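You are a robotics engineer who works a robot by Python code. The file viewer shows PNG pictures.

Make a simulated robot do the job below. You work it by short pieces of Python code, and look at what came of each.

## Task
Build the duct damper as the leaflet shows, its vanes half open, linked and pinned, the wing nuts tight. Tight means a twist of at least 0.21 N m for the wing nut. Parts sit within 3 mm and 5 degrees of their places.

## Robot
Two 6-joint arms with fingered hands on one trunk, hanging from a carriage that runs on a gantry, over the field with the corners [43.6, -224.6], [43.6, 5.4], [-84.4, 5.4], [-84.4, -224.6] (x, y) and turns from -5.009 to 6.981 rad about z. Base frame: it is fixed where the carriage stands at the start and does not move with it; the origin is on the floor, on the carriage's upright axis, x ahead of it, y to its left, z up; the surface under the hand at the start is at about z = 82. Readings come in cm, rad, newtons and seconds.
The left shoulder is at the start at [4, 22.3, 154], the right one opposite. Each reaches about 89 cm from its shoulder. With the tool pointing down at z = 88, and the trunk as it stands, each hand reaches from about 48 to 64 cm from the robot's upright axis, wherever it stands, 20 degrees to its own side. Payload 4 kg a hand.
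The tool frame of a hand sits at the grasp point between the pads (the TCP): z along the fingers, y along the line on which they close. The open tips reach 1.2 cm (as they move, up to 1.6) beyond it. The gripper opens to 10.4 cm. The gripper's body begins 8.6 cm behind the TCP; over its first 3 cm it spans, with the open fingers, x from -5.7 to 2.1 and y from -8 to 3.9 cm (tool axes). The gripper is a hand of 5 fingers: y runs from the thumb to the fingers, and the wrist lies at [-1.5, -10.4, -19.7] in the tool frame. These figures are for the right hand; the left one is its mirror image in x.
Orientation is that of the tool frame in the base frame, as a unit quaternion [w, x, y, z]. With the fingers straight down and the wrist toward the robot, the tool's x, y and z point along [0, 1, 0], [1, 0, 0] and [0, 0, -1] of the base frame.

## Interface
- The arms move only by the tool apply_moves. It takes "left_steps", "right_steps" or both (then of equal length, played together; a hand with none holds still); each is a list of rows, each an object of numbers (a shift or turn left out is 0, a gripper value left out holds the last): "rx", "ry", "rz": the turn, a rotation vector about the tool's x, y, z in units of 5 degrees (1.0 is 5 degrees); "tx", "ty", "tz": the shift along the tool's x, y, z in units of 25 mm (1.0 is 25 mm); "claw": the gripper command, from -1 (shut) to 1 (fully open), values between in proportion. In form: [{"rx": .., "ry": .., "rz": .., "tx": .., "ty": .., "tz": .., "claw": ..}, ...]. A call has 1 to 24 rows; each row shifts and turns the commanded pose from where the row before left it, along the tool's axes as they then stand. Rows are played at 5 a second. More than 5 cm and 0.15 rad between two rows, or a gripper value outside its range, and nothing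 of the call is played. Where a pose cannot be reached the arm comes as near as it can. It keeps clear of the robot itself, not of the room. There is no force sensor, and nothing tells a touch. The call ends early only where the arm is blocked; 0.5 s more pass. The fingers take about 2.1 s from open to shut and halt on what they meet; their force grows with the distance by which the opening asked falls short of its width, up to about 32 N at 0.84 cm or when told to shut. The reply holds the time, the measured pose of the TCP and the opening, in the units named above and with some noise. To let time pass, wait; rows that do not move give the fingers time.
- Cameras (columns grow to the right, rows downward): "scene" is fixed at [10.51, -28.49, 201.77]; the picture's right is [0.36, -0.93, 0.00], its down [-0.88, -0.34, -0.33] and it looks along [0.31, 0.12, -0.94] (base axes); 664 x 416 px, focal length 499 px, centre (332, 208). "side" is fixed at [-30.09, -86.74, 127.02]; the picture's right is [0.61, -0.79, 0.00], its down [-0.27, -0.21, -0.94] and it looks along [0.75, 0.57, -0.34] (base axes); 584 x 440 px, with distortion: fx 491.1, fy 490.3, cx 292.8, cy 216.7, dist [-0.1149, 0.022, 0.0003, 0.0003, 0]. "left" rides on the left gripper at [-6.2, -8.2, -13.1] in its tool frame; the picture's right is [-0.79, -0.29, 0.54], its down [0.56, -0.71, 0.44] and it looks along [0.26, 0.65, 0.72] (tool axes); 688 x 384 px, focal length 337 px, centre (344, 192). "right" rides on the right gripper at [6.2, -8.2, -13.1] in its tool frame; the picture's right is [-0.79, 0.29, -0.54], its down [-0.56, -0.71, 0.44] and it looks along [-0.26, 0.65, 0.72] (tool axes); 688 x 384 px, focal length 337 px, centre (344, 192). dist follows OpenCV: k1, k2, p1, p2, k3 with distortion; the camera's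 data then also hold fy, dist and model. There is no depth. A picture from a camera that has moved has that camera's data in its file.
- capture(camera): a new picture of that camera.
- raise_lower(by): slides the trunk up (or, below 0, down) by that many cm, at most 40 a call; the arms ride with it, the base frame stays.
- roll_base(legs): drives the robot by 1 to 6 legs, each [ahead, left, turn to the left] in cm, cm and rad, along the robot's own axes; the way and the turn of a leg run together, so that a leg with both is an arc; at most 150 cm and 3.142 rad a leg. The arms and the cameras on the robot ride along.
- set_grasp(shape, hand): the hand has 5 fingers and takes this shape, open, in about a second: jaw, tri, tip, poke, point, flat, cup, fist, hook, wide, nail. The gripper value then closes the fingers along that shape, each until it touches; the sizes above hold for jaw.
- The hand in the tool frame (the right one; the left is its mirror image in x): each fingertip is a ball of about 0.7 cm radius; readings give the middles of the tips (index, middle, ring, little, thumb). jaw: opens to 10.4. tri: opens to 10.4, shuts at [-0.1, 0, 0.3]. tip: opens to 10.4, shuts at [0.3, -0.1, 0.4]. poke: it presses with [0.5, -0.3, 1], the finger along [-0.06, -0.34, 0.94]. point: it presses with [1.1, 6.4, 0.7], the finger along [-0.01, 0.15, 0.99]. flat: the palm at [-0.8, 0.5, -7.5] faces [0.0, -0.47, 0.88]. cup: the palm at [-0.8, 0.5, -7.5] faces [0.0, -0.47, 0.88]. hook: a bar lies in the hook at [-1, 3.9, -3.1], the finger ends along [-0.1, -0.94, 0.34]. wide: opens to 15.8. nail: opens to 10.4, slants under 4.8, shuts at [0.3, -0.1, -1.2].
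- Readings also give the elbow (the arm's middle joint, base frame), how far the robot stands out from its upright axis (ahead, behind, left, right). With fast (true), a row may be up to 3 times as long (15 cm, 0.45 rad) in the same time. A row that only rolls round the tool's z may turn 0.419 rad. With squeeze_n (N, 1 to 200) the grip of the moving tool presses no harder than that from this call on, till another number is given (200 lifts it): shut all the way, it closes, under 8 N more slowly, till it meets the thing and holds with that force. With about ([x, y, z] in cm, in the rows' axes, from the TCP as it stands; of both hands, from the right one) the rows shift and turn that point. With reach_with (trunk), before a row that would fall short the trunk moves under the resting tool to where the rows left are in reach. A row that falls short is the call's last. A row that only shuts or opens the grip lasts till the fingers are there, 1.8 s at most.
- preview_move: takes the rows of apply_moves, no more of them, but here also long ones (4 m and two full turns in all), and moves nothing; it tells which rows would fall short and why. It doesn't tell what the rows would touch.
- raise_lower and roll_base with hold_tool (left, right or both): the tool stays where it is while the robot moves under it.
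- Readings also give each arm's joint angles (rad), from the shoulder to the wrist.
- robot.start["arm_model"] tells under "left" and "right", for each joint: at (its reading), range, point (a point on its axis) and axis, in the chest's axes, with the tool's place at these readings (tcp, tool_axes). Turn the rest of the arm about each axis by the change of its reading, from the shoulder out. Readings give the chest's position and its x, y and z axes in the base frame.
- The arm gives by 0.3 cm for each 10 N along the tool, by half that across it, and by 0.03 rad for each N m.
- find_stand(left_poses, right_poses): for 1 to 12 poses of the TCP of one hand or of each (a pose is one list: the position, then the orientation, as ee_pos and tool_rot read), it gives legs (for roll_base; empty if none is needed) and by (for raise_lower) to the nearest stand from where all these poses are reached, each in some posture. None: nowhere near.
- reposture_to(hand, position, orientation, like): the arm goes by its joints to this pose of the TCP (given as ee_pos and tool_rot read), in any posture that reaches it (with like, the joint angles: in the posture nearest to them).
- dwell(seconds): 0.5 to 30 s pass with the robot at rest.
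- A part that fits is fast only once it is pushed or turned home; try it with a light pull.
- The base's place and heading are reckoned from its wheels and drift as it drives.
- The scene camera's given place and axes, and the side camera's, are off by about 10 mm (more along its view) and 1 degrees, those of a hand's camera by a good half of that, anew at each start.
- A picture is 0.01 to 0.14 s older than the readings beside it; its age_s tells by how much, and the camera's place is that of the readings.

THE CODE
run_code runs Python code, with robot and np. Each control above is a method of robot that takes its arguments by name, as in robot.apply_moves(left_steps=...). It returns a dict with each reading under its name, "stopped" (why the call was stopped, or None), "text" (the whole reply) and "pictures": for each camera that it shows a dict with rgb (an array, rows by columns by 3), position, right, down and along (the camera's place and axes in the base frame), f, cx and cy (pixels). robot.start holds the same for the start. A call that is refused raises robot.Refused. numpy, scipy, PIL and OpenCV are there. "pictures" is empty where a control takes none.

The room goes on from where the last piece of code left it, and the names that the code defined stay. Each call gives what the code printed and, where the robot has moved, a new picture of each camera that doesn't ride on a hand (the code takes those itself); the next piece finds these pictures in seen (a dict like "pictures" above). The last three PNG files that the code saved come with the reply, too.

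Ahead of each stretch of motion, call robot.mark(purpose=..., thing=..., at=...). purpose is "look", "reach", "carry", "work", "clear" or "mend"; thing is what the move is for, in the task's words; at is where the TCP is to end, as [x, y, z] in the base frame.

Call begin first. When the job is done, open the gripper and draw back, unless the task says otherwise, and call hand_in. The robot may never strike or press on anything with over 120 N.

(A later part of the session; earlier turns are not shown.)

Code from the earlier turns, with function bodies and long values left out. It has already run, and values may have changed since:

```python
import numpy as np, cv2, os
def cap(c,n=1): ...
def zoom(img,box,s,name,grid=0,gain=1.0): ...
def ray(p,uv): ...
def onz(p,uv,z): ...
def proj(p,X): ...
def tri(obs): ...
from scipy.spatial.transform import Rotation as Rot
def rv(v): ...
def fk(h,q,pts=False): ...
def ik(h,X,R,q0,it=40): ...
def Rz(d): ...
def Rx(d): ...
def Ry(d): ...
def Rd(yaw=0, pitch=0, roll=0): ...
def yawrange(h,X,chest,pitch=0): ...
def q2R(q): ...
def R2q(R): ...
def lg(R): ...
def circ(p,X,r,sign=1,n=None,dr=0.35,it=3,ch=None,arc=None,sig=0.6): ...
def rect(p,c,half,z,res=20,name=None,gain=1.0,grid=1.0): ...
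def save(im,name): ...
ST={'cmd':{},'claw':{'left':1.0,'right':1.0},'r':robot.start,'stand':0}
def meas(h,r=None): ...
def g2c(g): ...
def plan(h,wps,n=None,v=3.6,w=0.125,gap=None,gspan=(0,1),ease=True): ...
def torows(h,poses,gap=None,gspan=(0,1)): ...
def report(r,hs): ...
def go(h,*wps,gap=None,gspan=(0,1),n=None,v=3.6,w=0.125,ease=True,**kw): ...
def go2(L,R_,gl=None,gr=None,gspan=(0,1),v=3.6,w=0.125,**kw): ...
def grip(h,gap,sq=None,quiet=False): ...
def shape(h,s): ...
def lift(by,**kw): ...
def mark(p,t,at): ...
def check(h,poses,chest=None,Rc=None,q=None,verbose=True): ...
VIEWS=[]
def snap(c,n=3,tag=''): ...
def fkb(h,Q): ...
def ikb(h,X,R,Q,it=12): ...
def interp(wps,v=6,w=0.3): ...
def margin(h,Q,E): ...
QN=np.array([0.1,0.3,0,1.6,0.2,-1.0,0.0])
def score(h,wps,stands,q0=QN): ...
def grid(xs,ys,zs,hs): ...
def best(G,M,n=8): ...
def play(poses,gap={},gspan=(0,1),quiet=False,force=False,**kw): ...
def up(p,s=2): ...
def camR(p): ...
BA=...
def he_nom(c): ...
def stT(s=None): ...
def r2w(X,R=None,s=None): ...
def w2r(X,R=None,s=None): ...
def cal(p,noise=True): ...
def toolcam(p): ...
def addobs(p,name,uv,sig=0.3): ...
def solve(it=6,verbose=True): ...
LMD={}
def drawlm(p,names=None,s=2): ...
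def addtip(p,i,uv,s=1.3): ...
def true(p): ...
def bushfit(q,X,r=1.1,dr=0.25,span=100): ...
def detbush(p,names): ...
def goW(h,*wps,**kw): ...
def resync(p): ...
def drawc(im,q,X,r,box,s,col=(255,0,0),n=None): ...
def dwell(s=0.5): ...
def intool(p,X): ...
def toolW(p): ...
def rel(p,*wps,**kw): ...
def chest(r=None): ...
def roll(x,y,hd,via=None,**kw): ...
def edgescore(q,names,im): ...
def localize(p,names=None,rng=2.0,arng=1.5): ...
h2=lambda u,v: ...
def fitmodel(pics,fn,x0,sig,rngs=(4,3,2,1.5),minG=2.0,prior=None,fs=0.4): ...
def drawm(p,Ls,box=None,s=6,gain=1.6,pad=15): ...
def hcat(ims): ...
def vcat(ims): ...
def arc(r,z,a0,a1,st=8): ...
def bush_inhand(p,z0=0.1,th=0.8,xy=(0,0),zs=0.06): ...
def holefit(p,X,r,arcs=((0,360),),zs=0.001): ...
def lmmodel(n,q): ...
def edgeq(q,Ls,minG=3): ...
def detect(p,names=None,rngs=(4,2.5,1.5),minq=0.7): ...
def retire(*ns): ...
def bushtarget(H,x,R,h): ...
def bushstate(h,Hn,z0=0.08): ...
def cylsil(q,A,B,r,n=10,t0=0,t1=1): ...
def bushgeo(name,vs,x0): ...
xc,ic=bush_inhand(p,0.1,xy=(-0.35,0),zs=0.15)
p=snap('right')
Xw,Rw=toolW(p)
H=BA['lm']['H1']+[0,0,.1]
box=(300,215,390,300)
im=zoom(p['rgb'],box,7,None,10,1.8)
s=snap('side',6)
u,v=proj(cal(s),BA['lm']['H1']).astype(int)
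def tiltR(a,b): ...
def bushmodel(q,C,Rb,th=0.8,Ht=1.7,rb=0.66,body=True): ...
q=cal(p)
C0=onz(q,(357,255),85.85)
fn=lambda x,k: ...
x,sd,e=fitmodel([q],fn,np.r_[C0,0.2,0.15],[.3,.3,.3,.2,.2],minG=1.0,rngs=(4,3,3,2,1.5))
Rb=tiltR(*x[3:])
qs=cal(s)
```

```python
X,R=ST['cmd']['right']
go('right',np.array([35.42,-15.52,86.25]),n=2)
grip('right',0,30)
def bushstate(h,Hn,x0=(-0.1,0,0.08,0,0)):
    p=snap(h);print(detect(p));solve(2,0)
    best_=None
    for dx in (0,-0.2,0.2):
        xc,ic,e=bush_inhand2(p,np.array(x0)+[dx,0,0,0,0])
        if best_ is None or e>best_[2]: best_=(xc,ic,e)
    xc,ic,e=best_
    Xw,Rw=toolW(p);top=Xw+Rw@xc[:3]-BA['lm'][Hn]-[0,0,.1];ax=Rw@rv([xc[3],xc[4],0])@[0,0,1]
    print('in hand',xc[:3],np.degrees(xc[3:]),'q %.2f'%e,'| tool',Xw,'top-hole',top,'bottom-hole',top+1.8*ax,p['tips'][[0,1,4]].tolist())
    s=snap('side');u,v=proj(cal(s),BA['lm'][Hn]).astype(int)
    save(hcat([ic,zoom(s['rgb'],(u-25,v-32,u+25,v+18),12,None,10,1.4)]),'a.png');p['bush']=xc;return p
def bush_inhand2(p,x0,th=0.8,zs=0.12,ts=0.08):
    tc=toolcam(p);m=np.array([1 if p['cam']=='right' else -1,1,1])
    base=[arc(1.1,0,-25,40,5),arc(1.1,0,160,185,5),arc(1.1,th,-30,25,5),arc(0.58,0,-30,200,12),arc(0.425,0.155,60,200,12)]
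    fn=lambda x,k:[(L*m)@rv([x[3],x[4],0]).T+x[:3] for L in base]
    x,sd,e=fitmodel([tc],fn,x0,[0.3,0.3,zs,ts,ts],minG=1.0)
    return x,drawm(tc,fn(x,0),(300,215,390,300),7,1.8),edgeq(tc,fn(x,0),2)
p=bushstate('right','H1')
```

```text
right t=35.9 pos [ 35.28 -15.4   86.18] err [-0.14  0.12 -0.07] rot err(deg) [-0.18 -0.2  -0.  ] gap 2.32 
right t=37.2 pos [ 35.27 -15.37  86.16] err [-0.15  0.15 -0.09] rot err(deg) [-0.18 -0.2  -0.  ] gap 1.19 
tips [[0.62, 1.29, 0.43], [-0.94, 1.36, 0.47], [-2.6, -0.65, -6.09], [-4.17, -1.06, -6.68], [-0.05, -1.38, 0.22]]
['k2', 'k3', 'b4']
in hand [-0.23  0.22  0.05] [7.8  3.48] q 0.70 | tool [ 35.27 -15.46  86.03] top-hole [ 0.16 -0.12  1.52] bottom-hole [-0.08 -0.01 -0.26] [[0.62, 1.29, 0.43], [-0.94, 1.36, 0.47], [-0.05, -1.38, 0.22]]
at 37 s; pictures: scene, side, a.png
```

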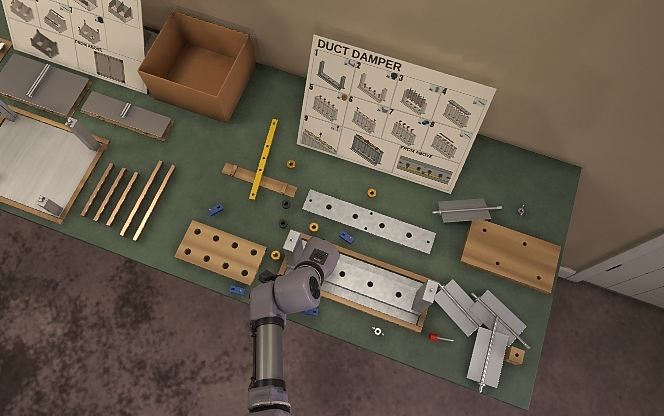

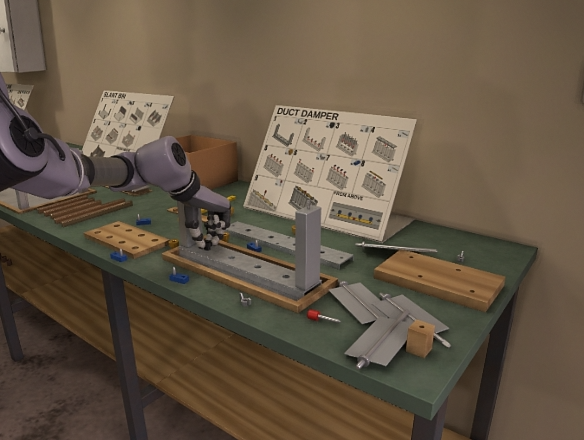

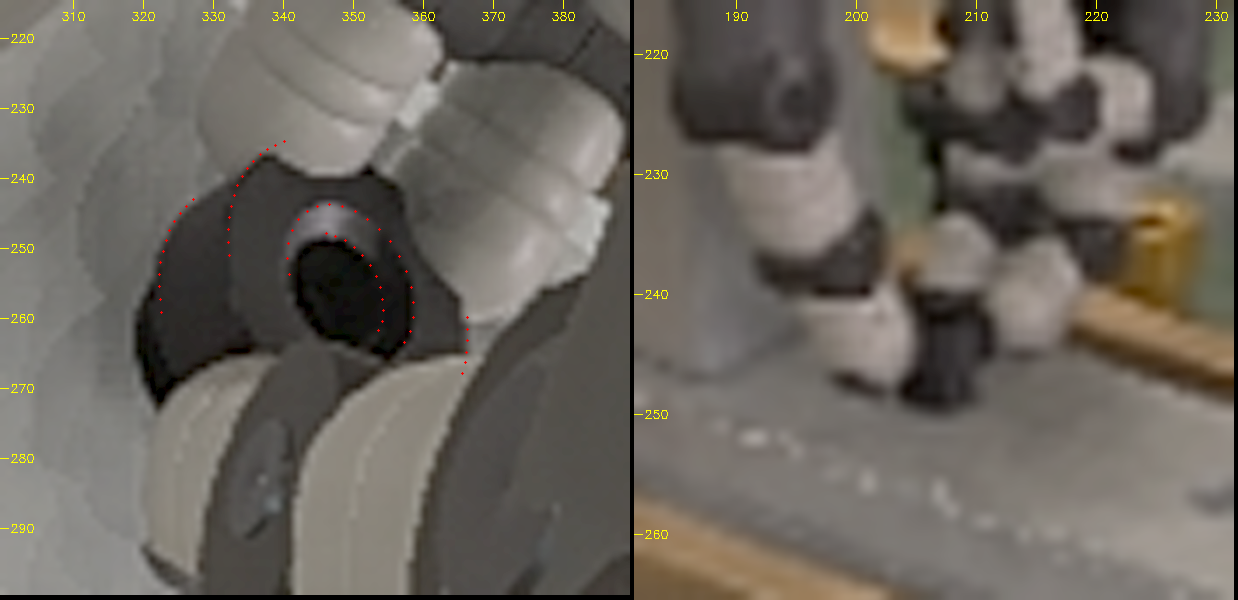

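```python
Xw,Rw=toolW(p);xc=p['bush'];bt=xc[:3]+rv([xc[3],xc[4],0])@[0,0,1.8];B=Xw+Rw@bt
R2=Rw@rv(np.radians([-6.5,-2.8,0]));B2=B+[0.06,0,0]
X2=B2-R2@bt
mark('work','black bush',X2-[0,0,0.8])
rel(p,(X2,R2),X2+[-0.1,-0.03,-0.75],v=0.3,w=0.05)
p=bushstate('right','H1',xc)
```

```text
right t=38.9 pos [ 35.23 -15.27  85.45] err [ 0.06  0.19 -0.03] rot err(deg) [0.02 0.15 0.08] gap 1.04 
['k2', 'k3', 'b4']
in hand [-0.21  0.19 -0.01] [8.51 3.86] q 0.69 | tool [ 35.22 -15.37  85.56] top-hole [ 0.06 -0.01  1.15] bottom-hole [-0.    0.03 -0.65] [[0.62, 1.29, 0.43], [-0.94, 1.36, 0.47], [-0.05, -1.38, 0.22]]
at 39 s; pictures: scene, side, a.png
```

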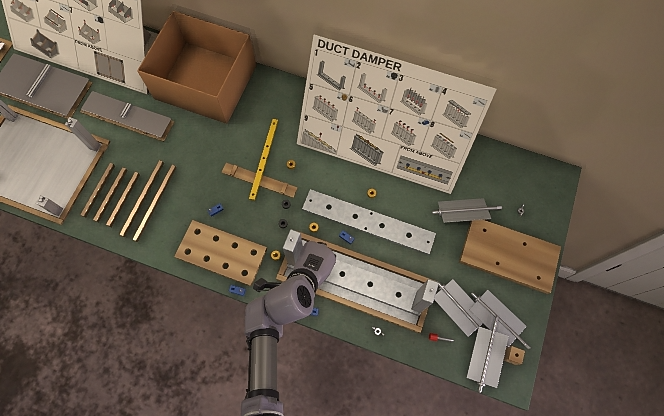

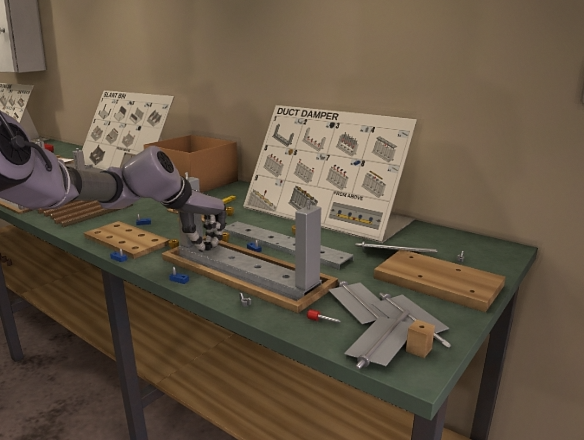

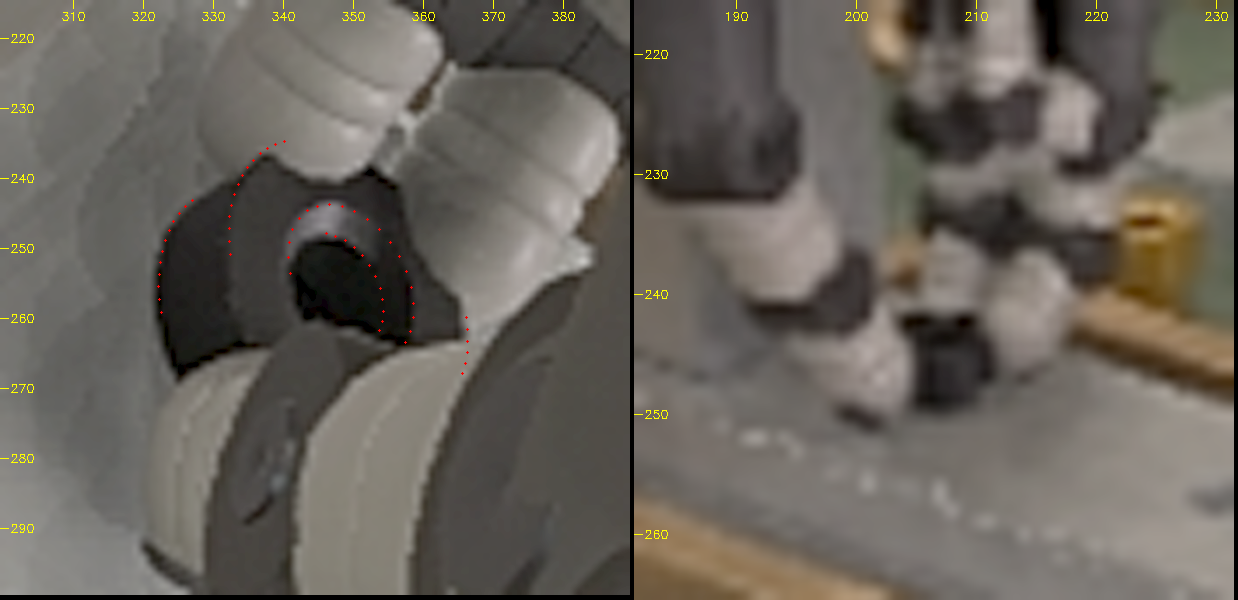

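```python
X,R=ST['cmd']['right']
go('right',X+[-0.05,0,-0.45],n=2)
mark('clear','black bush',X+[0,-0.2,2])
grip('right',2.9,quiet=True)
X,R=ST['cmd']['right']
go('right',(X+[0,-0.2,2.4],Rd(0)))
p=snap('right');print(detect(p));solve(2,0)
def seated(p,Hn,h0=0.9,th=0.8):
    q=cal(p);H=BA['lm'][Hn]+[0,0,.1]
    def fn(x,k):
        C=H+[x[0],x[1],x[2]];return bushmodel(q,C,np.eye(3),th=th,body=False)
    x,sd,e=fitmodel([q],fn,[0,0,h0],[.03,.03,.3],minG=1.0);print('bush top over the plate',x,sd,e)
    return drawm(q,fn(x,0),s=9,gain=2)
s=snap('side');u,v=proj(cal(s),BA['lm']['H1']).astype(int)
save(hcat([seated(p,'H1'),zoom(s['rgb'],(u-25,v-32,u+25,v+18),12,None,10,1.4)]),'a.png')
```

```text
right t=39.8 pos [ 35.25 -15.23  85.44] err [0.13 0.23 0.41] rot err(deg) [0.01 0.15 0.24] gap 1.04 
right t=42.1 pos [ 35.11 -15.52  87.17] err [-0.01  0.14 -0.26] rot err(deg) [ 0.24 -0.08  0.08] gap 3.12 
['k2', 'k3', 'b4']
bush top over the plate [ 0.05 -0.01  0.9 ] [0.02 0.01 0.04] 0.34688488702547604
at 42 s; pictures: scene, side, a.png
```

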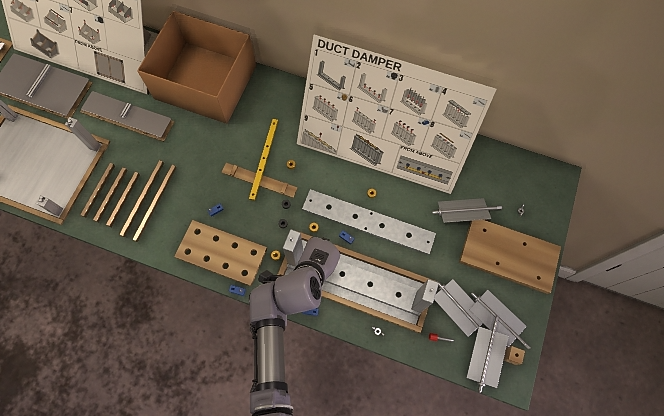

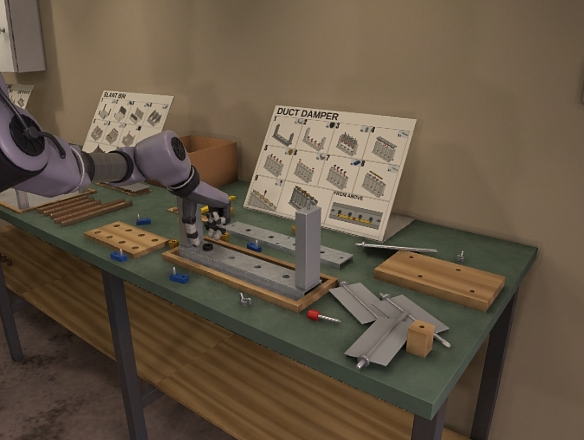

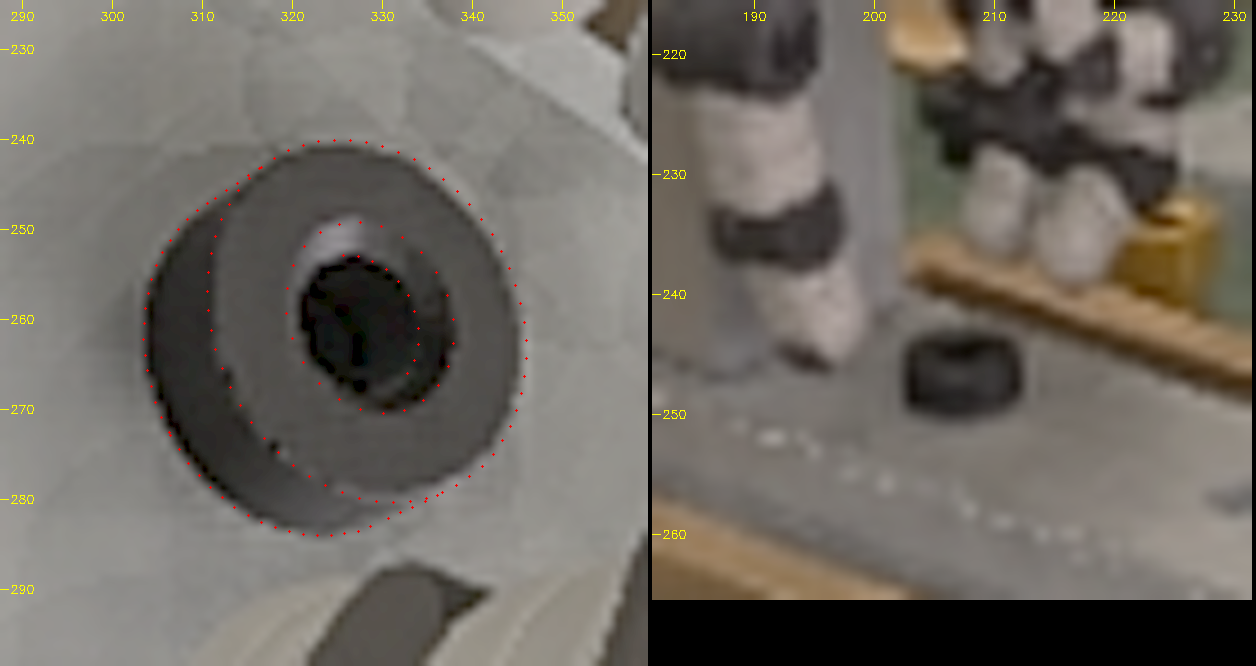

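```python
H=BA['lm']['H1']+[0,0,.1];R=Rd(0)
Xp=H-R@[-0.13,0.2,0]+[0,0,0.85+1.03]
mark('work','black bush',Xp)
rel(p,(Xp+[0,0,0.7],R),gap=0,n=4)
rel(p,Xp+[-0.15,0,-0.85],v=0.5)
pp=snap('right');print(detect(pp));solve(2,0);print('pressing: tool over plate',toolW(pp)[0]-H,pp['tips'][[0,1,4]].tolist())
mark('clear','black bush',(33,-19,90))
rel(p,Xp+[0,0,1.5],Xp+[-2,-2.5,5])
p=snap('right');print(detect(p));solve(2,0)
save(hcat([seated(p,'H1'),zoom(pp['rgb'],(290,210,390,310),6,None,10,1.8)]),'a.png')
```

```text
right t=44.2 pos [ 35.18 -15.48  86.97] err [-0.11  0.03 -0.31] rot err(deg) [ 0.37 -0.06  0.22] gap 0.02 
right t=45.7 pos [ 35.33 -15.36  86.33] err [0.19 0.15 0.6 ] rot err(deg) [ 0.13 -0.63  0.14] gap 0.02 
['k2', 'k3', 'b4']
pressing: tool over plate [-0.02  0.22  1.74] [[0.62, 0.19, 0.3], [-0.98, 0.03, 0.19], [-0.12, -0.21, 0.16]]
right t=47.0 pos [ 33.28 -18.03  91.44] err [-0.   -0.02 -0.15] rot err(deg) [-0.03 -0.3  -0.1 ] gap 0.02 
['k2', 'k3', 'b2', 'b4']
bush top over the plate [ 0.04 -0.01  0.8 ] [0.02 0.01 0.05] 0.2878865781570316
at 47 s; pictures: scene, side, a.png
```

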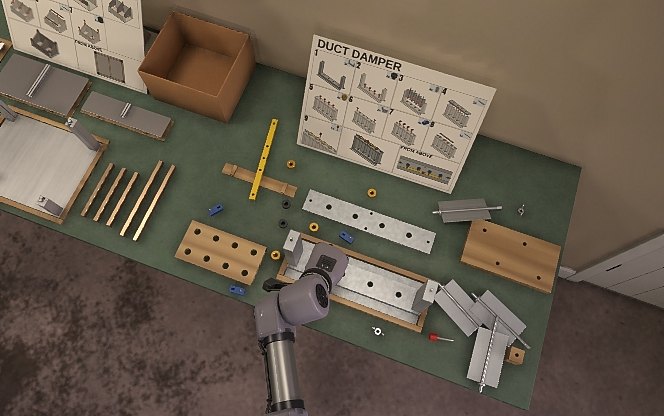

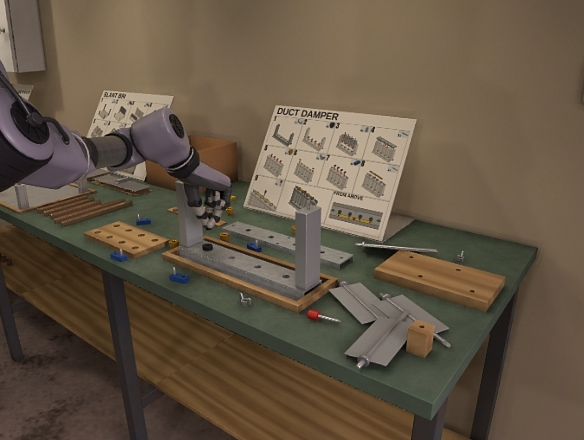

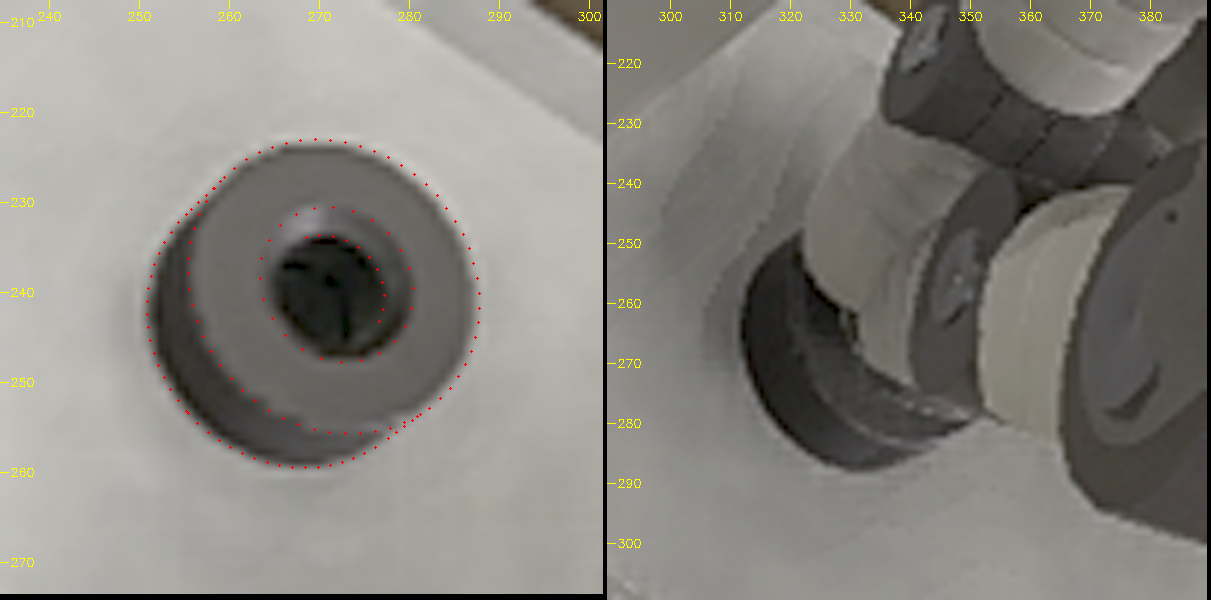

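```python
lib=r'''
def handsph(h,gap=3.0):
    g=gap/2+0.7;S=[]
    for x in(0.8,-1.0):
        S+=[(x,g,0.4,0.7),(x*1.1,g*0.8+1.3,-1.4,0.8),(x*1.2,g*0.55+2.4,-3.6,0.9),(x*1.25,g*0.25+2.4,-6,1.0)]
    S+=[(0,-g,0.3,0.75),(0,-g*0.9-1.0,-1.5,0.95),(0.1,-g*0.65-2.3,-4,1.25),(0.3,-g*0.3-3.3,-6.6,1.6),(0.3,-4.8,-9.3,2.0)]
    S+=[(x,y,z,2.1) for x in(-3.6,-1.7,0.1) for y,z in((1.6,-9),(-1.4,-10.5),(-3.8,-12),(-5.6,-13.5))]
    S+=[(-2.9,2.3,-4.0,1.1),(-4.6,1.8,-4.8,1.1),(-2.7,0.6,-4.0,0.9),(-4.3,0.3,-4.8,0.9),(-2.6,-.7,-5.7,.8),(-4.2,-1,-6.2,.8)]
    S+=[(-1.5,-7.4,-15.7,3.7),(-1.5,-10.4,-19.7,4.3),(6.5,-8.9,-13.9,1.9),(4.5,-8.6,-14.8,1.0),(2.7,-8.2,-15.5,1.0)]
    S=np.array(S,float)
    if h=='left': S[:,0]*=-1
    return S
def armsph(h,Q,gap=3.0):
    X,R,Pn,Ax=fkb(h,Q);S=handsph(h,gap)
    C=np.einsum('nij,kj->nki',R,S[:,:3])+X[:,None];sh,el,f0,wr=Pn[:,1],Pn[:,2],Pn[:,3],Pn[:,4]
    a=Ax[:,3];w4=f0+a*((wr-f0)*a).sum(1)[:,None]
    A=[w4,(w4+wr)/2]+[f0+(w4-f0)*t for t in(0,.2,.4,.6,.8)]+[el,(el+f0)/2]+[sh+(el-sh)*t for t in(.5,.75)]
    return np.concatenate([C,np.stack(A,1)],1),np.r_[S[:,3],4.2,4.2,4.5,3.3,3.3,3.3,3.8,7.5,5.5,5,5.5]
OBS={'postL':(33.1,37.55,-11.8,-9.5,82,98.6),'postR':(33.1,37.55,-42.65,-40.35,82,98.6),'studL':(35,35.65,-11,-10.3,98,100.4),'studR':(35,35.65,-41.8,-41.1,98,100.4),
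 'sill':(32.3,38.35,-42.7,-9.4,82,84.46),'nest':(29,41.6,-44.3,-7.9,82,83.4),'table':(20.5,85,-71.5,200,70,82.1),'box':(63.3,83,20.3,45,82,95),'board':(47.5,61,-70.5,-48.5,82,84.2),'block':(29.6,32.6,-66.8,-63.6,82,86.5),'wall':(86,100,-300,300,0,300)}
for i in range(8): OBS['leaf%d'%i]=(64+i*1.9,85,-42,1,82,82.4+(i+1)*3.3)
def clearance(C,r,skip=()):
    names=[n for n in OBS if n not in skip];B=np.array([OBS[n] for n in names]);lo,hi=B[:,0::2],B[:,1::2]
    d=np.maximum(lo-C[...,None,:],C[...,None,:]-hi);D=np.linalg.norm(np.maximum(d,0),axis=-1)+np.minimum(d.max(-1),0)-r[:,None]
    return D,names
TIPS=[0,4,8]
def pathclear(h,poses,Q,gap=3.0,verbose=True):
    Xc,Rc=r2w(*chest());C,r=armsph(h,Q,gap);C=C@Rc.T+Xc
    Xm,Rm,_,_=fkb(h,Q);C=C+(np.array([r2w(X) for X,_ in poses])-(Xm@Rc.T+Xc))[:,None]
    D,names=clearance(C,r);D[:,TIPS]+=0.8;i=np.unravel_index(D.argmin(),D.shape)
    if verbose: print(h,'clearance %.2f'%D[i],'row',i[0],'sphere',i[1],names[i[2]])
    return D[i]
def score(h,wps,stands,q0=QN,col=True,gap=3.0,cs=0.1,both=False):
    st=np.array(stands,float);N=len(st);Rc=Rot.from_euler('z',st[:,3:4],degrees=True).as_matrix()
    Q=np.tile(q0,(N,1));M=np.full(N,9.);Cm=np.full(N,99.);nh=len(handsph(h))
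    for k,(X,R) in enumerate(interp(wps)):
        Xl=np.einsum('nji,nj->ni',Rc,np.array(X,float)-st[:,:3]);Rl=Rc.transpose(0,2,1)@R
        Q,E=ikb(h,Xl,Rl,Q,25 if k==0 else 5);M=np.minimum(M,margin(h,Q,E))
        if col:
            C,r=armsph(h,Q,gap);C=np.einsum('nij,nkj->nki',Rc,C[:,nh:])+st[:,None,:3];Cm=np.minimum(Cm,clearance(C,r[nh:])[0].min((1,2)))
    return (M,Cm) if both else np.minimum(M,Cm*cs)
def handclear(h,wps,gap=3.0):
    S=handsph(h,gap);C=np.array([S[:,:3]@R.T+X for X,R in interp(wps,1.5,0.1)]);D,names=clearance(C,S[:,3]);D[:,TIPS]+=0.8;i=np.unravel_index(D.argmin(),D.shape)
    return round(float(D[i]),2),int(i[0]),int(i[1]),names[i[2]]
_play=play
def play(poses,gap={},gspan=(0,1),minclear=0.2,**kw):
    for h in poses:
        Q,E=check(h,poses[h],verbose=False);g=max(gap.get(h) or 0,ST['r'][h+'_finger_gap'])
        if E.max()<0.15:
            c=pathclear(h,poses[h],Q,g,False)
            if c<max(minclear,1.0): pathclear(h,poses[h],Q,g)
            if c<minclear: raise RuntimeError('too close by my model; nothing moved')
    return _play(poses,gap,gspan,**kw)
'''
open('lib10.py','w').write(lib); exec(lib)
def overlay(h,s,box,k):
    Xc,Rc=r2w(*chest());C,r=armsph(h,np.array([ST['r'][h+'_joint angles']]),ST['r'][h+'_finger_gap']);C=C[0]@Rc.T+Xc;q=cal(s)
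    im=zoom(s['rgb'],box,k,None,0,1.5)
    for c,rr in zip(C,r):
        uv=(proj(q,c)-box[:2]+.5)*k;cv2.circle(im,(int(uv[0]),int(uv[1])),int(rr*q['f']/((c-q['position'])@q['along'])*k),(255,255,0),1)
    return im
save(hcat([overlay('right',snap('side'),(0,80,260,270),3),overlay('right',snap('scene'),(220,220,380,416),3)]),'a.png')
retire('H1');BA['lm']['K1']=BA['lm']['H1']+[0,0,.9];LMD['K1']=(0.4,1,None);print(detect(p,['K1']))
G=grid(range(-24,5,4),range(-64,-28,4),(140,146,150,154),(-10,0,10,20))
for yk in (-20,-35,-50):
    wk=[((36,-20,106),Rd(0)),((44,-4,105),Rd(yk)),((47.2,-3.3,84),Rd(yk)),((42.2,-4.5,84),Rd(yk)),((42.2,-4.5,104),Rd(yk))]
    w=wk+[((36,-22,104),Rd(0)),((35.3,-22.5,85.5),Rd(0)),((35.3,-36.6,85.5),Rd(0)),((35.3,-36,100),Rd(0))]
    print(yk,handclear('left',w));best(G,score('left',w,G),4)
```

```text
['K1']
-20 (0.35, 30, 33, 'postL')
[ -8. -52. 146. -10.] -0.06
[ -4. -52. 150. -10.] -0.09
[  0. -52. 154. -10.] -0.1
[-16. -48. 140. -10.] -0.13
-35 (0.74, 71, 0, 'sill')
[-16. -48. 140. -10.] -0.13
[ -4. -56. 140.   0.] -0.17
[-12. -48. 140. -10.] -0.17
[ -8. -48. 146. -10.] -0.17
-50 (0.74, 71, 0, 'sill')
[-12. -48. 140. -10.] -0.17
[ -4. -56. 140.   0.] -0.18
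[ -4. -48. 150. -10.] -0.22
[ -8. -48. 146. -10.] -0.25
at 50 s; pictures: a.png
```

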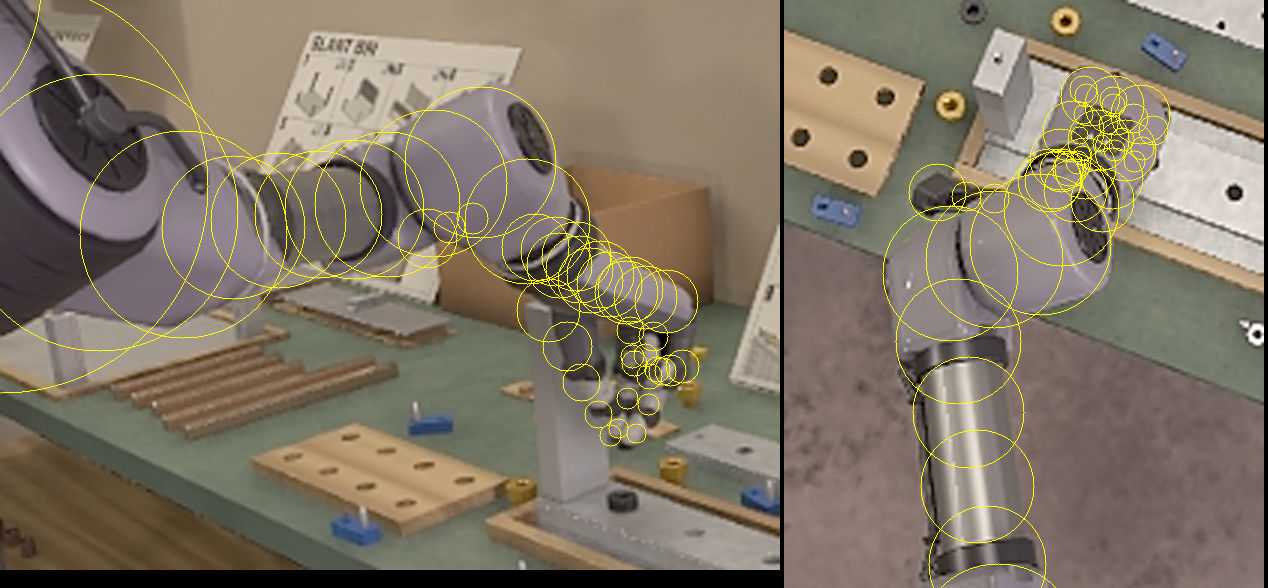

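```python
lib=open('lib10.py').read().replace("(-1.5,-10.4,-19.7,4.3)","(-1.5,-10.4,-19.7,4.7)").replace("S[:,3],4.2,4.2,","S[:,3],4.5,4.6,").replace("_play=play","_play=globals().get('_play',play)");open('lib10.py','w').write(lib);exec(lib)
G=grid(range(-24,9,4),range(-68,-20,4),(146,152),(-30,-20,-10,0,10,20))
def hole(y,yw): return [((34,y+1,103),Rd(yw)),((35.3,y,85.5),Rd(yw))]
S4={yw:score('left',hole(-36.6,yw),G) for yw in(0,-15)};S3={yw:score('left',hole(-29.6,yw),G) for yw in(0,-20,-40)};S2={yw:score('left',hole(-22.6,yw),G) for yw in(0,-20)}
Sk={yk:score('left',[((44,-4,105),Rd(yk)),((47.2,-3.3,84),Rd(yk)),((42.2,-4.5,84),Rd(yk)),((42.2,-4.5,104),Rd(yk))],G) for yk in(-25,-40,40,60)}
for yw in(0,-15): print('hand H4',yw,handclear('left',hole(-36.6,yw)))
for yk in(-25,-40,40,60): print('hand k3',yk,handclear('left',[((42.2,-4.5,84),Rd(yk)),((42.2,-4.5,104),Rd(yk))]))
mx=lambda d:np.max(list(d.values()),0)
for yk in(-25,-40):
    print('all',yk);best(G,np.min([mx(S4),mx(S3),mx(S2),Sk[yk]],0),3)
    print('2,3,k',yk);best(G,np.min([mx(S3),mx(S2),Sk[yk]],0),3)
print('H4');best(G,S4[0],5)
```

```text
hand H4 0 (0.74, 12, 0, 'sill')
hand H4 -15 (0.74, 12, 0, 'sill')
hand k3 -25 (1.44, 0, 33, 'postL')
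hand k3 -40 (1.6, 0, 0, 'table')
hand k3 40 (-1.93, 0, 31, 'postL')
hand k3 60 (-2.6, 0, 31, 'postL')
all -25
[-24. -32. 146. -30.] 0.07
[ -8. -52. 146. -10.] 0.03
[-16. -36. 152. -30.] 0.03
2,3,k -25
[-24. -32. 146. -30.] 0.3
[ -4. -48. 152. -10.] 0.29
[-24. -28. 146. -30.] 0.27
all -40
[-24. -28. 146. -30.] -0.02
[-16. -32. 152. -30.] -0.08
[-16. -40. 146. -20.] -0.09
2,3,k -40
[-16. -32. 152. -30.] 0.23
[-20. -28. 146. -30.] 0.22
[-16. -40. 146. -20.] 0.21
H4
[-24. -64. 146. -20.] 0.55
[-24. -68. 146. -20.] 0.53
[-20. -68. 146. -20.] 0.48
[-16. -68. 146. -10.] 0.47
[-24. -60. 146. -20.] 0.47
at 50 s; pictures: none, as the robot has not moved
```

```python
G=grid(np.arange(-14,3,2),np.arange(-58,-40,2),(146,149,152),(-20,-15,-10,-5))
def hole(y,yw): return [((34,y+1,96),Rd(yw)),((35.3,y,85.5),Rd(yw))]
S4=score('left',hole(-36.6,-15),G);S3=score('left',hole(-29.6,-15),G);S2=score('left',hole(-22.6,-15),G)
Sk=score('left',[((44,-4,104),Rd(-25)),((47.2,-3.3,84),Rd(-20)),((42.2,-4.5,84),Rd(-25)),((42.2,-4.5,104),Rd(-25))],G)
M=np.min([S4,S3,S2,Sk],0)
for i in np.argsort(-M)[:8]: print(G[i],S4[i].round(2),S3[i].round(2),Sk[i].round(2))
```

```text
[ -4. -56. 146.  -5.] 0.12 0.34 0.11
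[-10. -52. 146. -10.] 0.1 0.31 0.16
[-14. -48. 146. -15.] 0.1 0.3 0.22
[ -6. -52. 149. -10.] 0.07 0.29 0.13
[-14. -44. 149. -20.] 0.07 0.26 0.16
[-10. -48. 149. -15.] 0.06 0.27 0.13
[ -2. -52. 152. -10.] 0.05 0.27 0.09
[ -6. -54. 146.  -5.] 0.05 0.28 0.29
at 50 s; pictures: none, as the robot has not moved
```

```python
def body(x,y,z,yaw=0):
    Xc,Rc=chest();a=np.degrees(np.arctan2(Rc[1,0],Rc[0,0]));X=Xc*[1,1,0]+Rz(a)@[x,y,z];return (X,Rd(a+yaw))
mark('clear','black bush',body(47,-36,110)[0])
go('right',(np.array([30,-19,103]),Rd(5)),body(47,-36,110,-10),gap=3.3)
mark('carry','black bush',(44,-37,105))
roll(-10,-52.5,-10)
p=snap('left');localize(p);save(drawlm(p),'a.png')
pr=snap('right');print(detect(pr));save(drawlm(pr),'b.png')
```

```text
right t=52.9 pos [ 30.6   -3.45 109.9 ] err [-0.12  0.19 -0.1 ] rot err(deg) [ 0.28 -0.2  -0.21] gap 3.25 
legs [[8.1, -60.2, -0.69]] chest [ -9.96 -53.27 145.95] -10.26 [-9.96, -53.21, -0.183] None
left t=56.5 pos [ 44.5 -37.6 105. ] err [-0.19  0.13  0.09] rot err(deg) [-0.08 -0.33 -0.18] gap 1.31 
right t=56.5 pos [ 29.82 -96.94 109.87] err [-0.06  0.12  0.01] rot err(deg) [-0.07 -0.32 -0.1 ] gap 3.26 
n 259 median px 0.09 view rms [0.05 0.04 0.04] [0.04 0.06 0.05]
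outliers []
stand 2 [-0.06 -0.04] -0.05 score 400 ['T3', 'T4', 'Ts2', 'Tpb', 'B1', 'B2', 'B3', 'B4']
[]
at 56 s; pictures: scene, side, a.png, b.png
```

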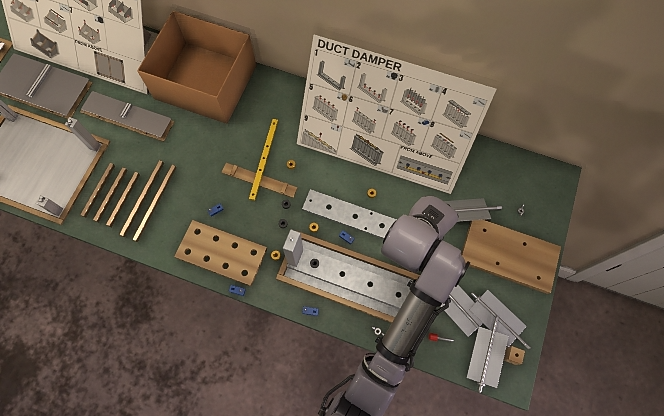

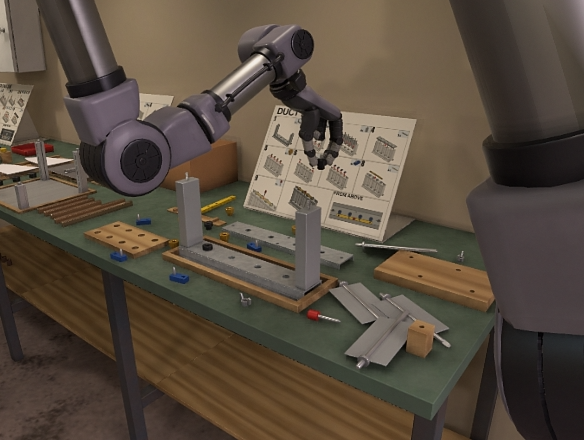

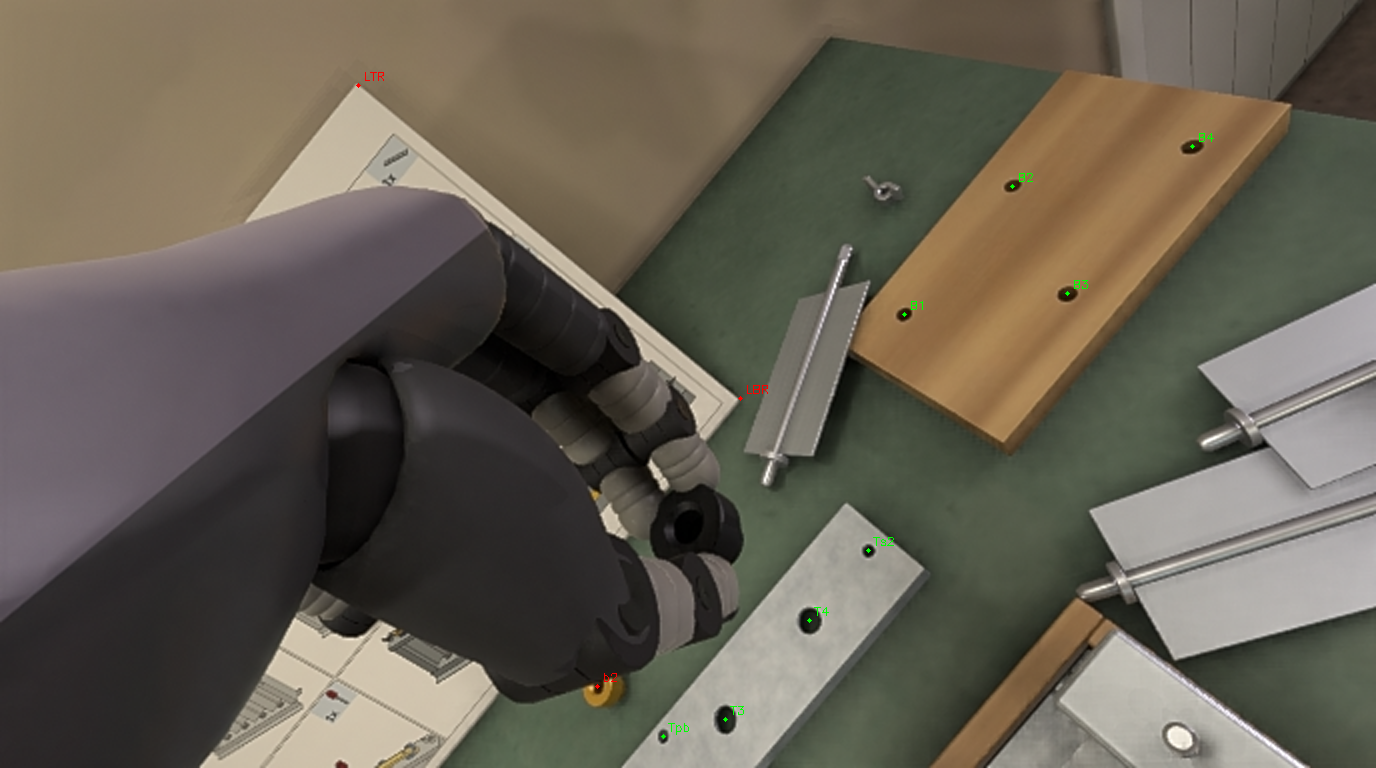

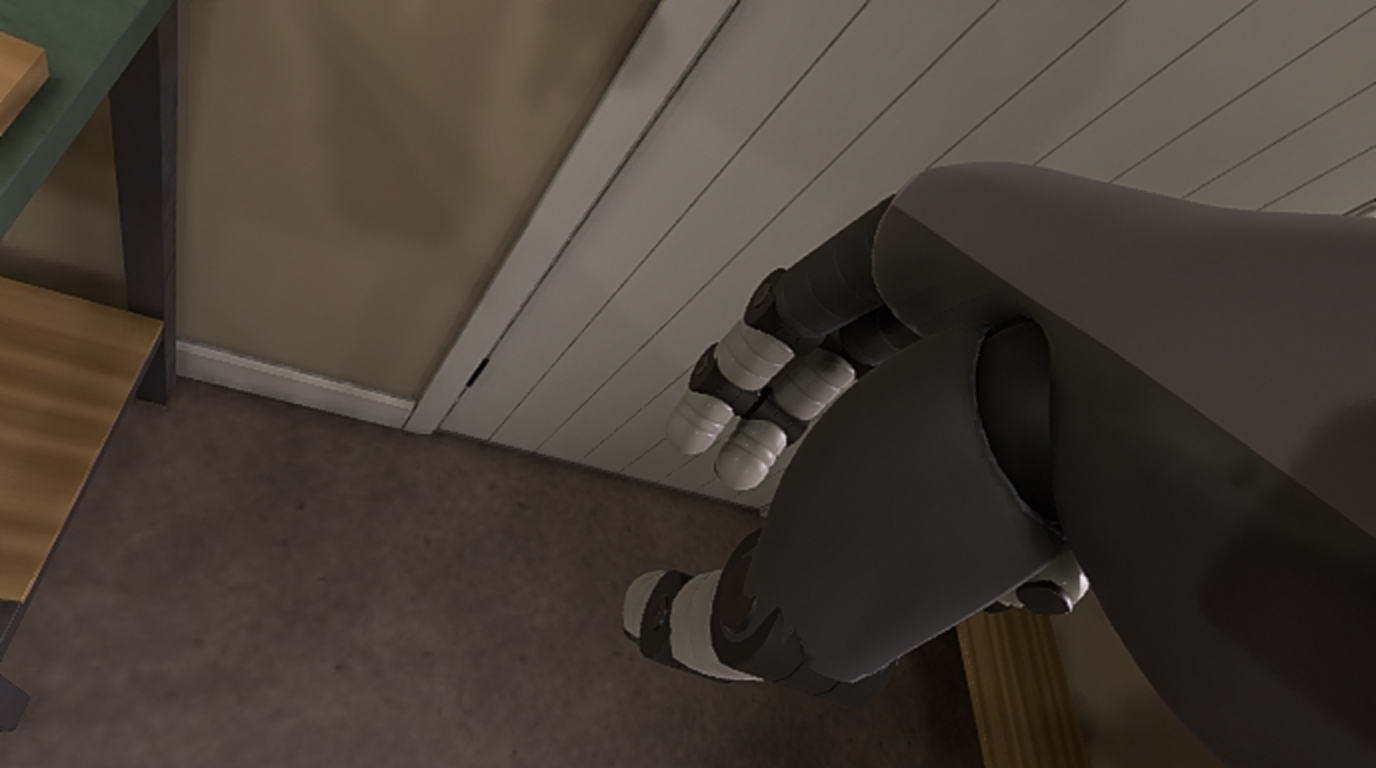

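```python
H=BA['lm']['H4'].copy();R=Rd(-10)
mark('carry','black bush',H+[0,0,1])
rel(p,(np.array([34,-35,103]),R),H+[-1.6,0.6,4.0],squeeze_n=25)
p=snap('left');print(detect(p));solve(2,1)
xb,ib,e=bush_inhand2(p,(-0.05,0,-0.03,0,0),zs=0.05);print(xb[:3],np.degrees(xb[3:]),e,p['tips'][[0,1,4]].tolist())
save(drawlm(p),'a.png');save(ib,'b.png')
```

```text
left t=58.7 pos [ 33.82 -36.14  88.36] err [-0.17 -0.13  0.09] rot err(deg) [-0.24 -0.45 -0.3 ] gap 1.02 
['b3']
n 260 median px 0.09 view rms [0.05 0.04 0.04] [0.05 0.06 0.05]
outliers []
[-0.12  0.05 -0.03] [ 1.53 -2.84] 0.8125 [[-0.71, 1.38, 0.44], [1.01, 1.0, 0.44], [0.06, -1.48, 0.25]]
at 59 s; pictures: scene, side, a.png, b.png
```

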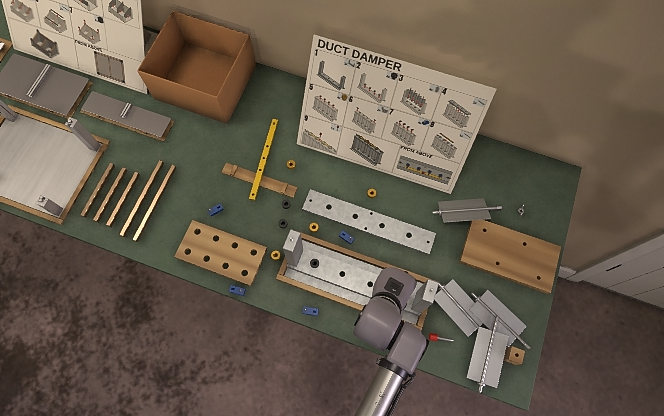

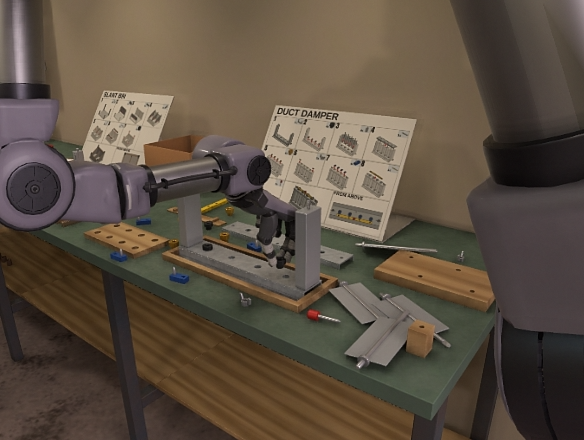

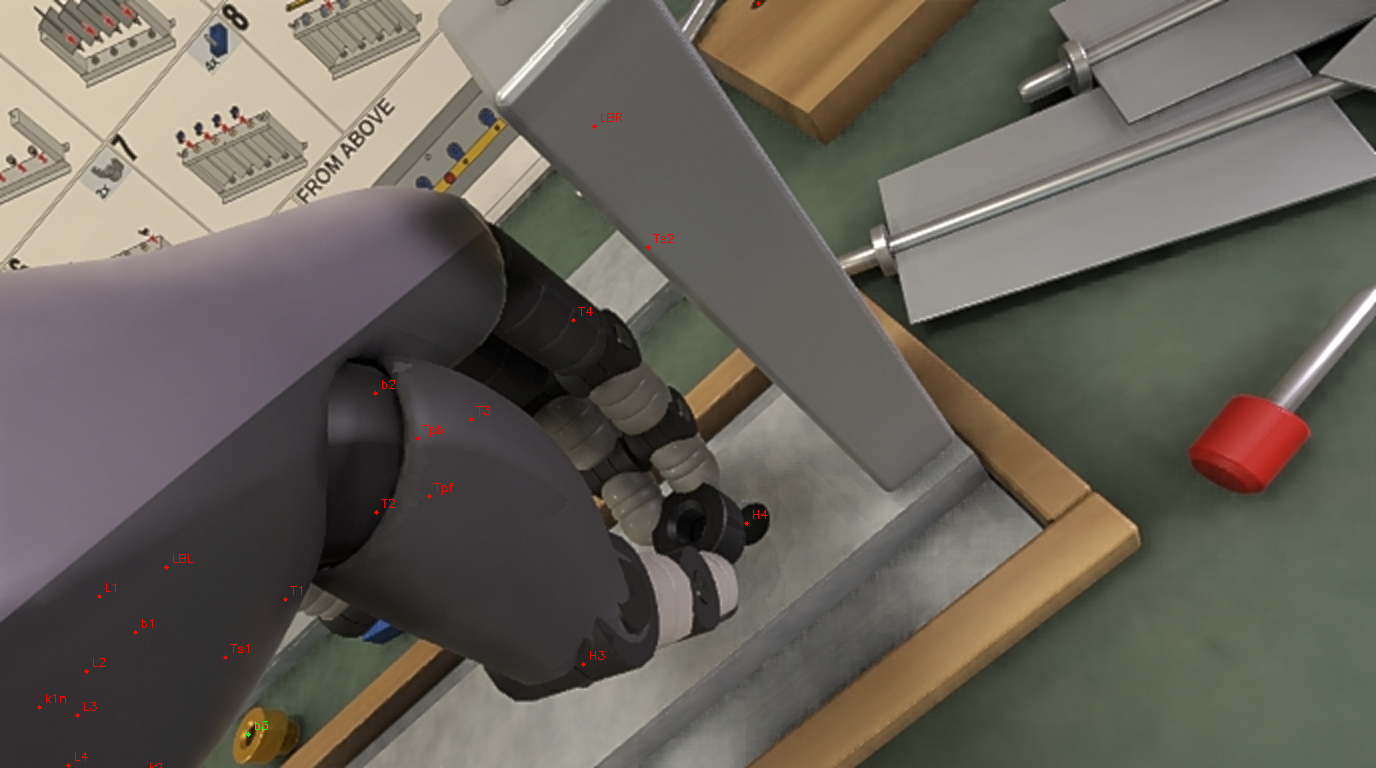

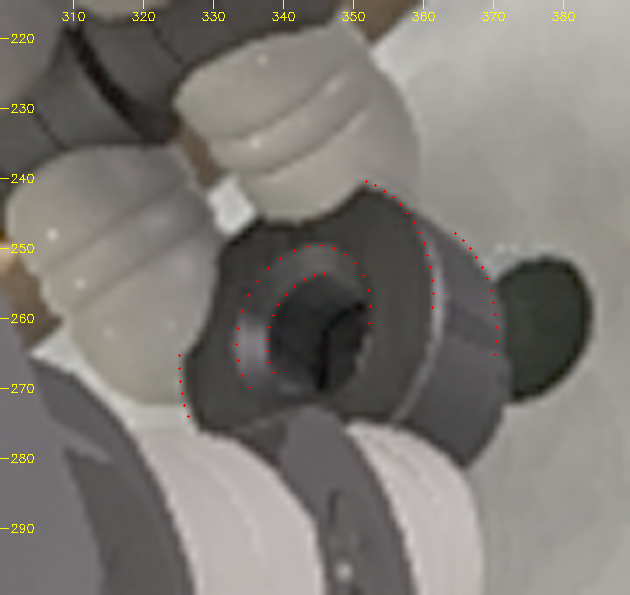

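```python
def holeobs(p,Hn,a0,a1):
    q=cal(p);X=BA['lm'][Hn];v=X-q['position'];a=np.degrees(np.arctan2(v[1],v[0]));tn=np.hypot(v[0],v[1])/abs(v[2])
    tc=toolcam(p);L=lmmodel(Hn,q);out=[]
    for l in L:
        uv=proj(q,l+X);cb=proj(tc,np.array([[0,0,0.1],[0,0,0.85]]))
        ok=(np.linalg.norm(uv-cb[0],axis=1)>25)&(np.linalg.norm(uv-cb[1],axis=1)>24)&(np.linalg.norm(uv-proj(tc,p['tips'][4]),axis=1)>22)&(np.linalg.norm(uv-proj(tc,p['tips'][0]),axis=1)>17)
        if ok.sum()>2: out.append(l[ok])
    fn=lambda x,k:[l+X+[x[0],x[1],0] for l in out]
    x,sd,e=fitmodel([q],fn,[0,0],[.4,.4],rngs=(3,2,1.5));print('hole seen off by',x,'sd',sd,'rms %.2f'%e,'q',edgeq(q,fn(x,0)))
    addobs(p,Hn,proj(q,X+[x[0],x[1],0]),0.15);solve(2,0)
    return drawm(q,fn(x,0),s=10)
ih=holeobs(p,'H4',0,0)
xl,_,_=bush_inhand2(VIEWS[[v['id'] for v in VIEWS if v['cam']=='left'][-2]],(-0.05,0,-0.03,0,0),zs=0.05);print('before firming',xl[:3],np.degrees(xl[3:]))
def insert_bush(p,Hn,xb,yaw,f=0.6,depth=0.85,Ht=1.8):
    H=BA['lm'][Hn]+[0,0,.1];t=xb[3:]*f
    R=Rd(yaw)@rv([-t[0],-t[1],0]);bt=xb[:3]+rv([t[0],t[1],0])@[0,0,Ht];X=H-R@bt
    rel(p,(X+[0,0,0.9],R),X+[0,0,0.15],v=1.2,quiet=True)
    rel(p,X-[0,0,depth],v=0.3)
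mark('work','black bush',BA['lm']['H4']+[0,0,1])
insert_bush(p,'H4',xb,-10)
p=bushstate('left','H4',xb);save(ih,'b.png')
```

```text
hole seen off by [-0.09 -0.06] sd [0.02 0.02] rms 0.31 q 0.9047619047619048
before firming [-0.05  0.05 -0.04] [ 1.81 -4.69]
left clearance 0.44 row 4 sphere 0 sill
left t=61.0 pos [ 35.39 -36.43  85.72] err [ 0.04 -0.13  0.5 ] rot err(deg) [-0.08 -0.45  0.04] gap 1.07 
[]
in hand [-0.14  0.18 -0.04] [5.04 1.32] q 0.78 | tool [ 35.6  -36.39  85.9 ] top-hole [0.37 0.02 1.54] bottom-hole [ 0.25  0.14 -0.26] [[-0.71, 1.38, 0.44], [0.95, 0.91, 0.32], [0.06, -1.48, 0.25]]
at 61 s; pictures: scene, side, a.png, b.png
```

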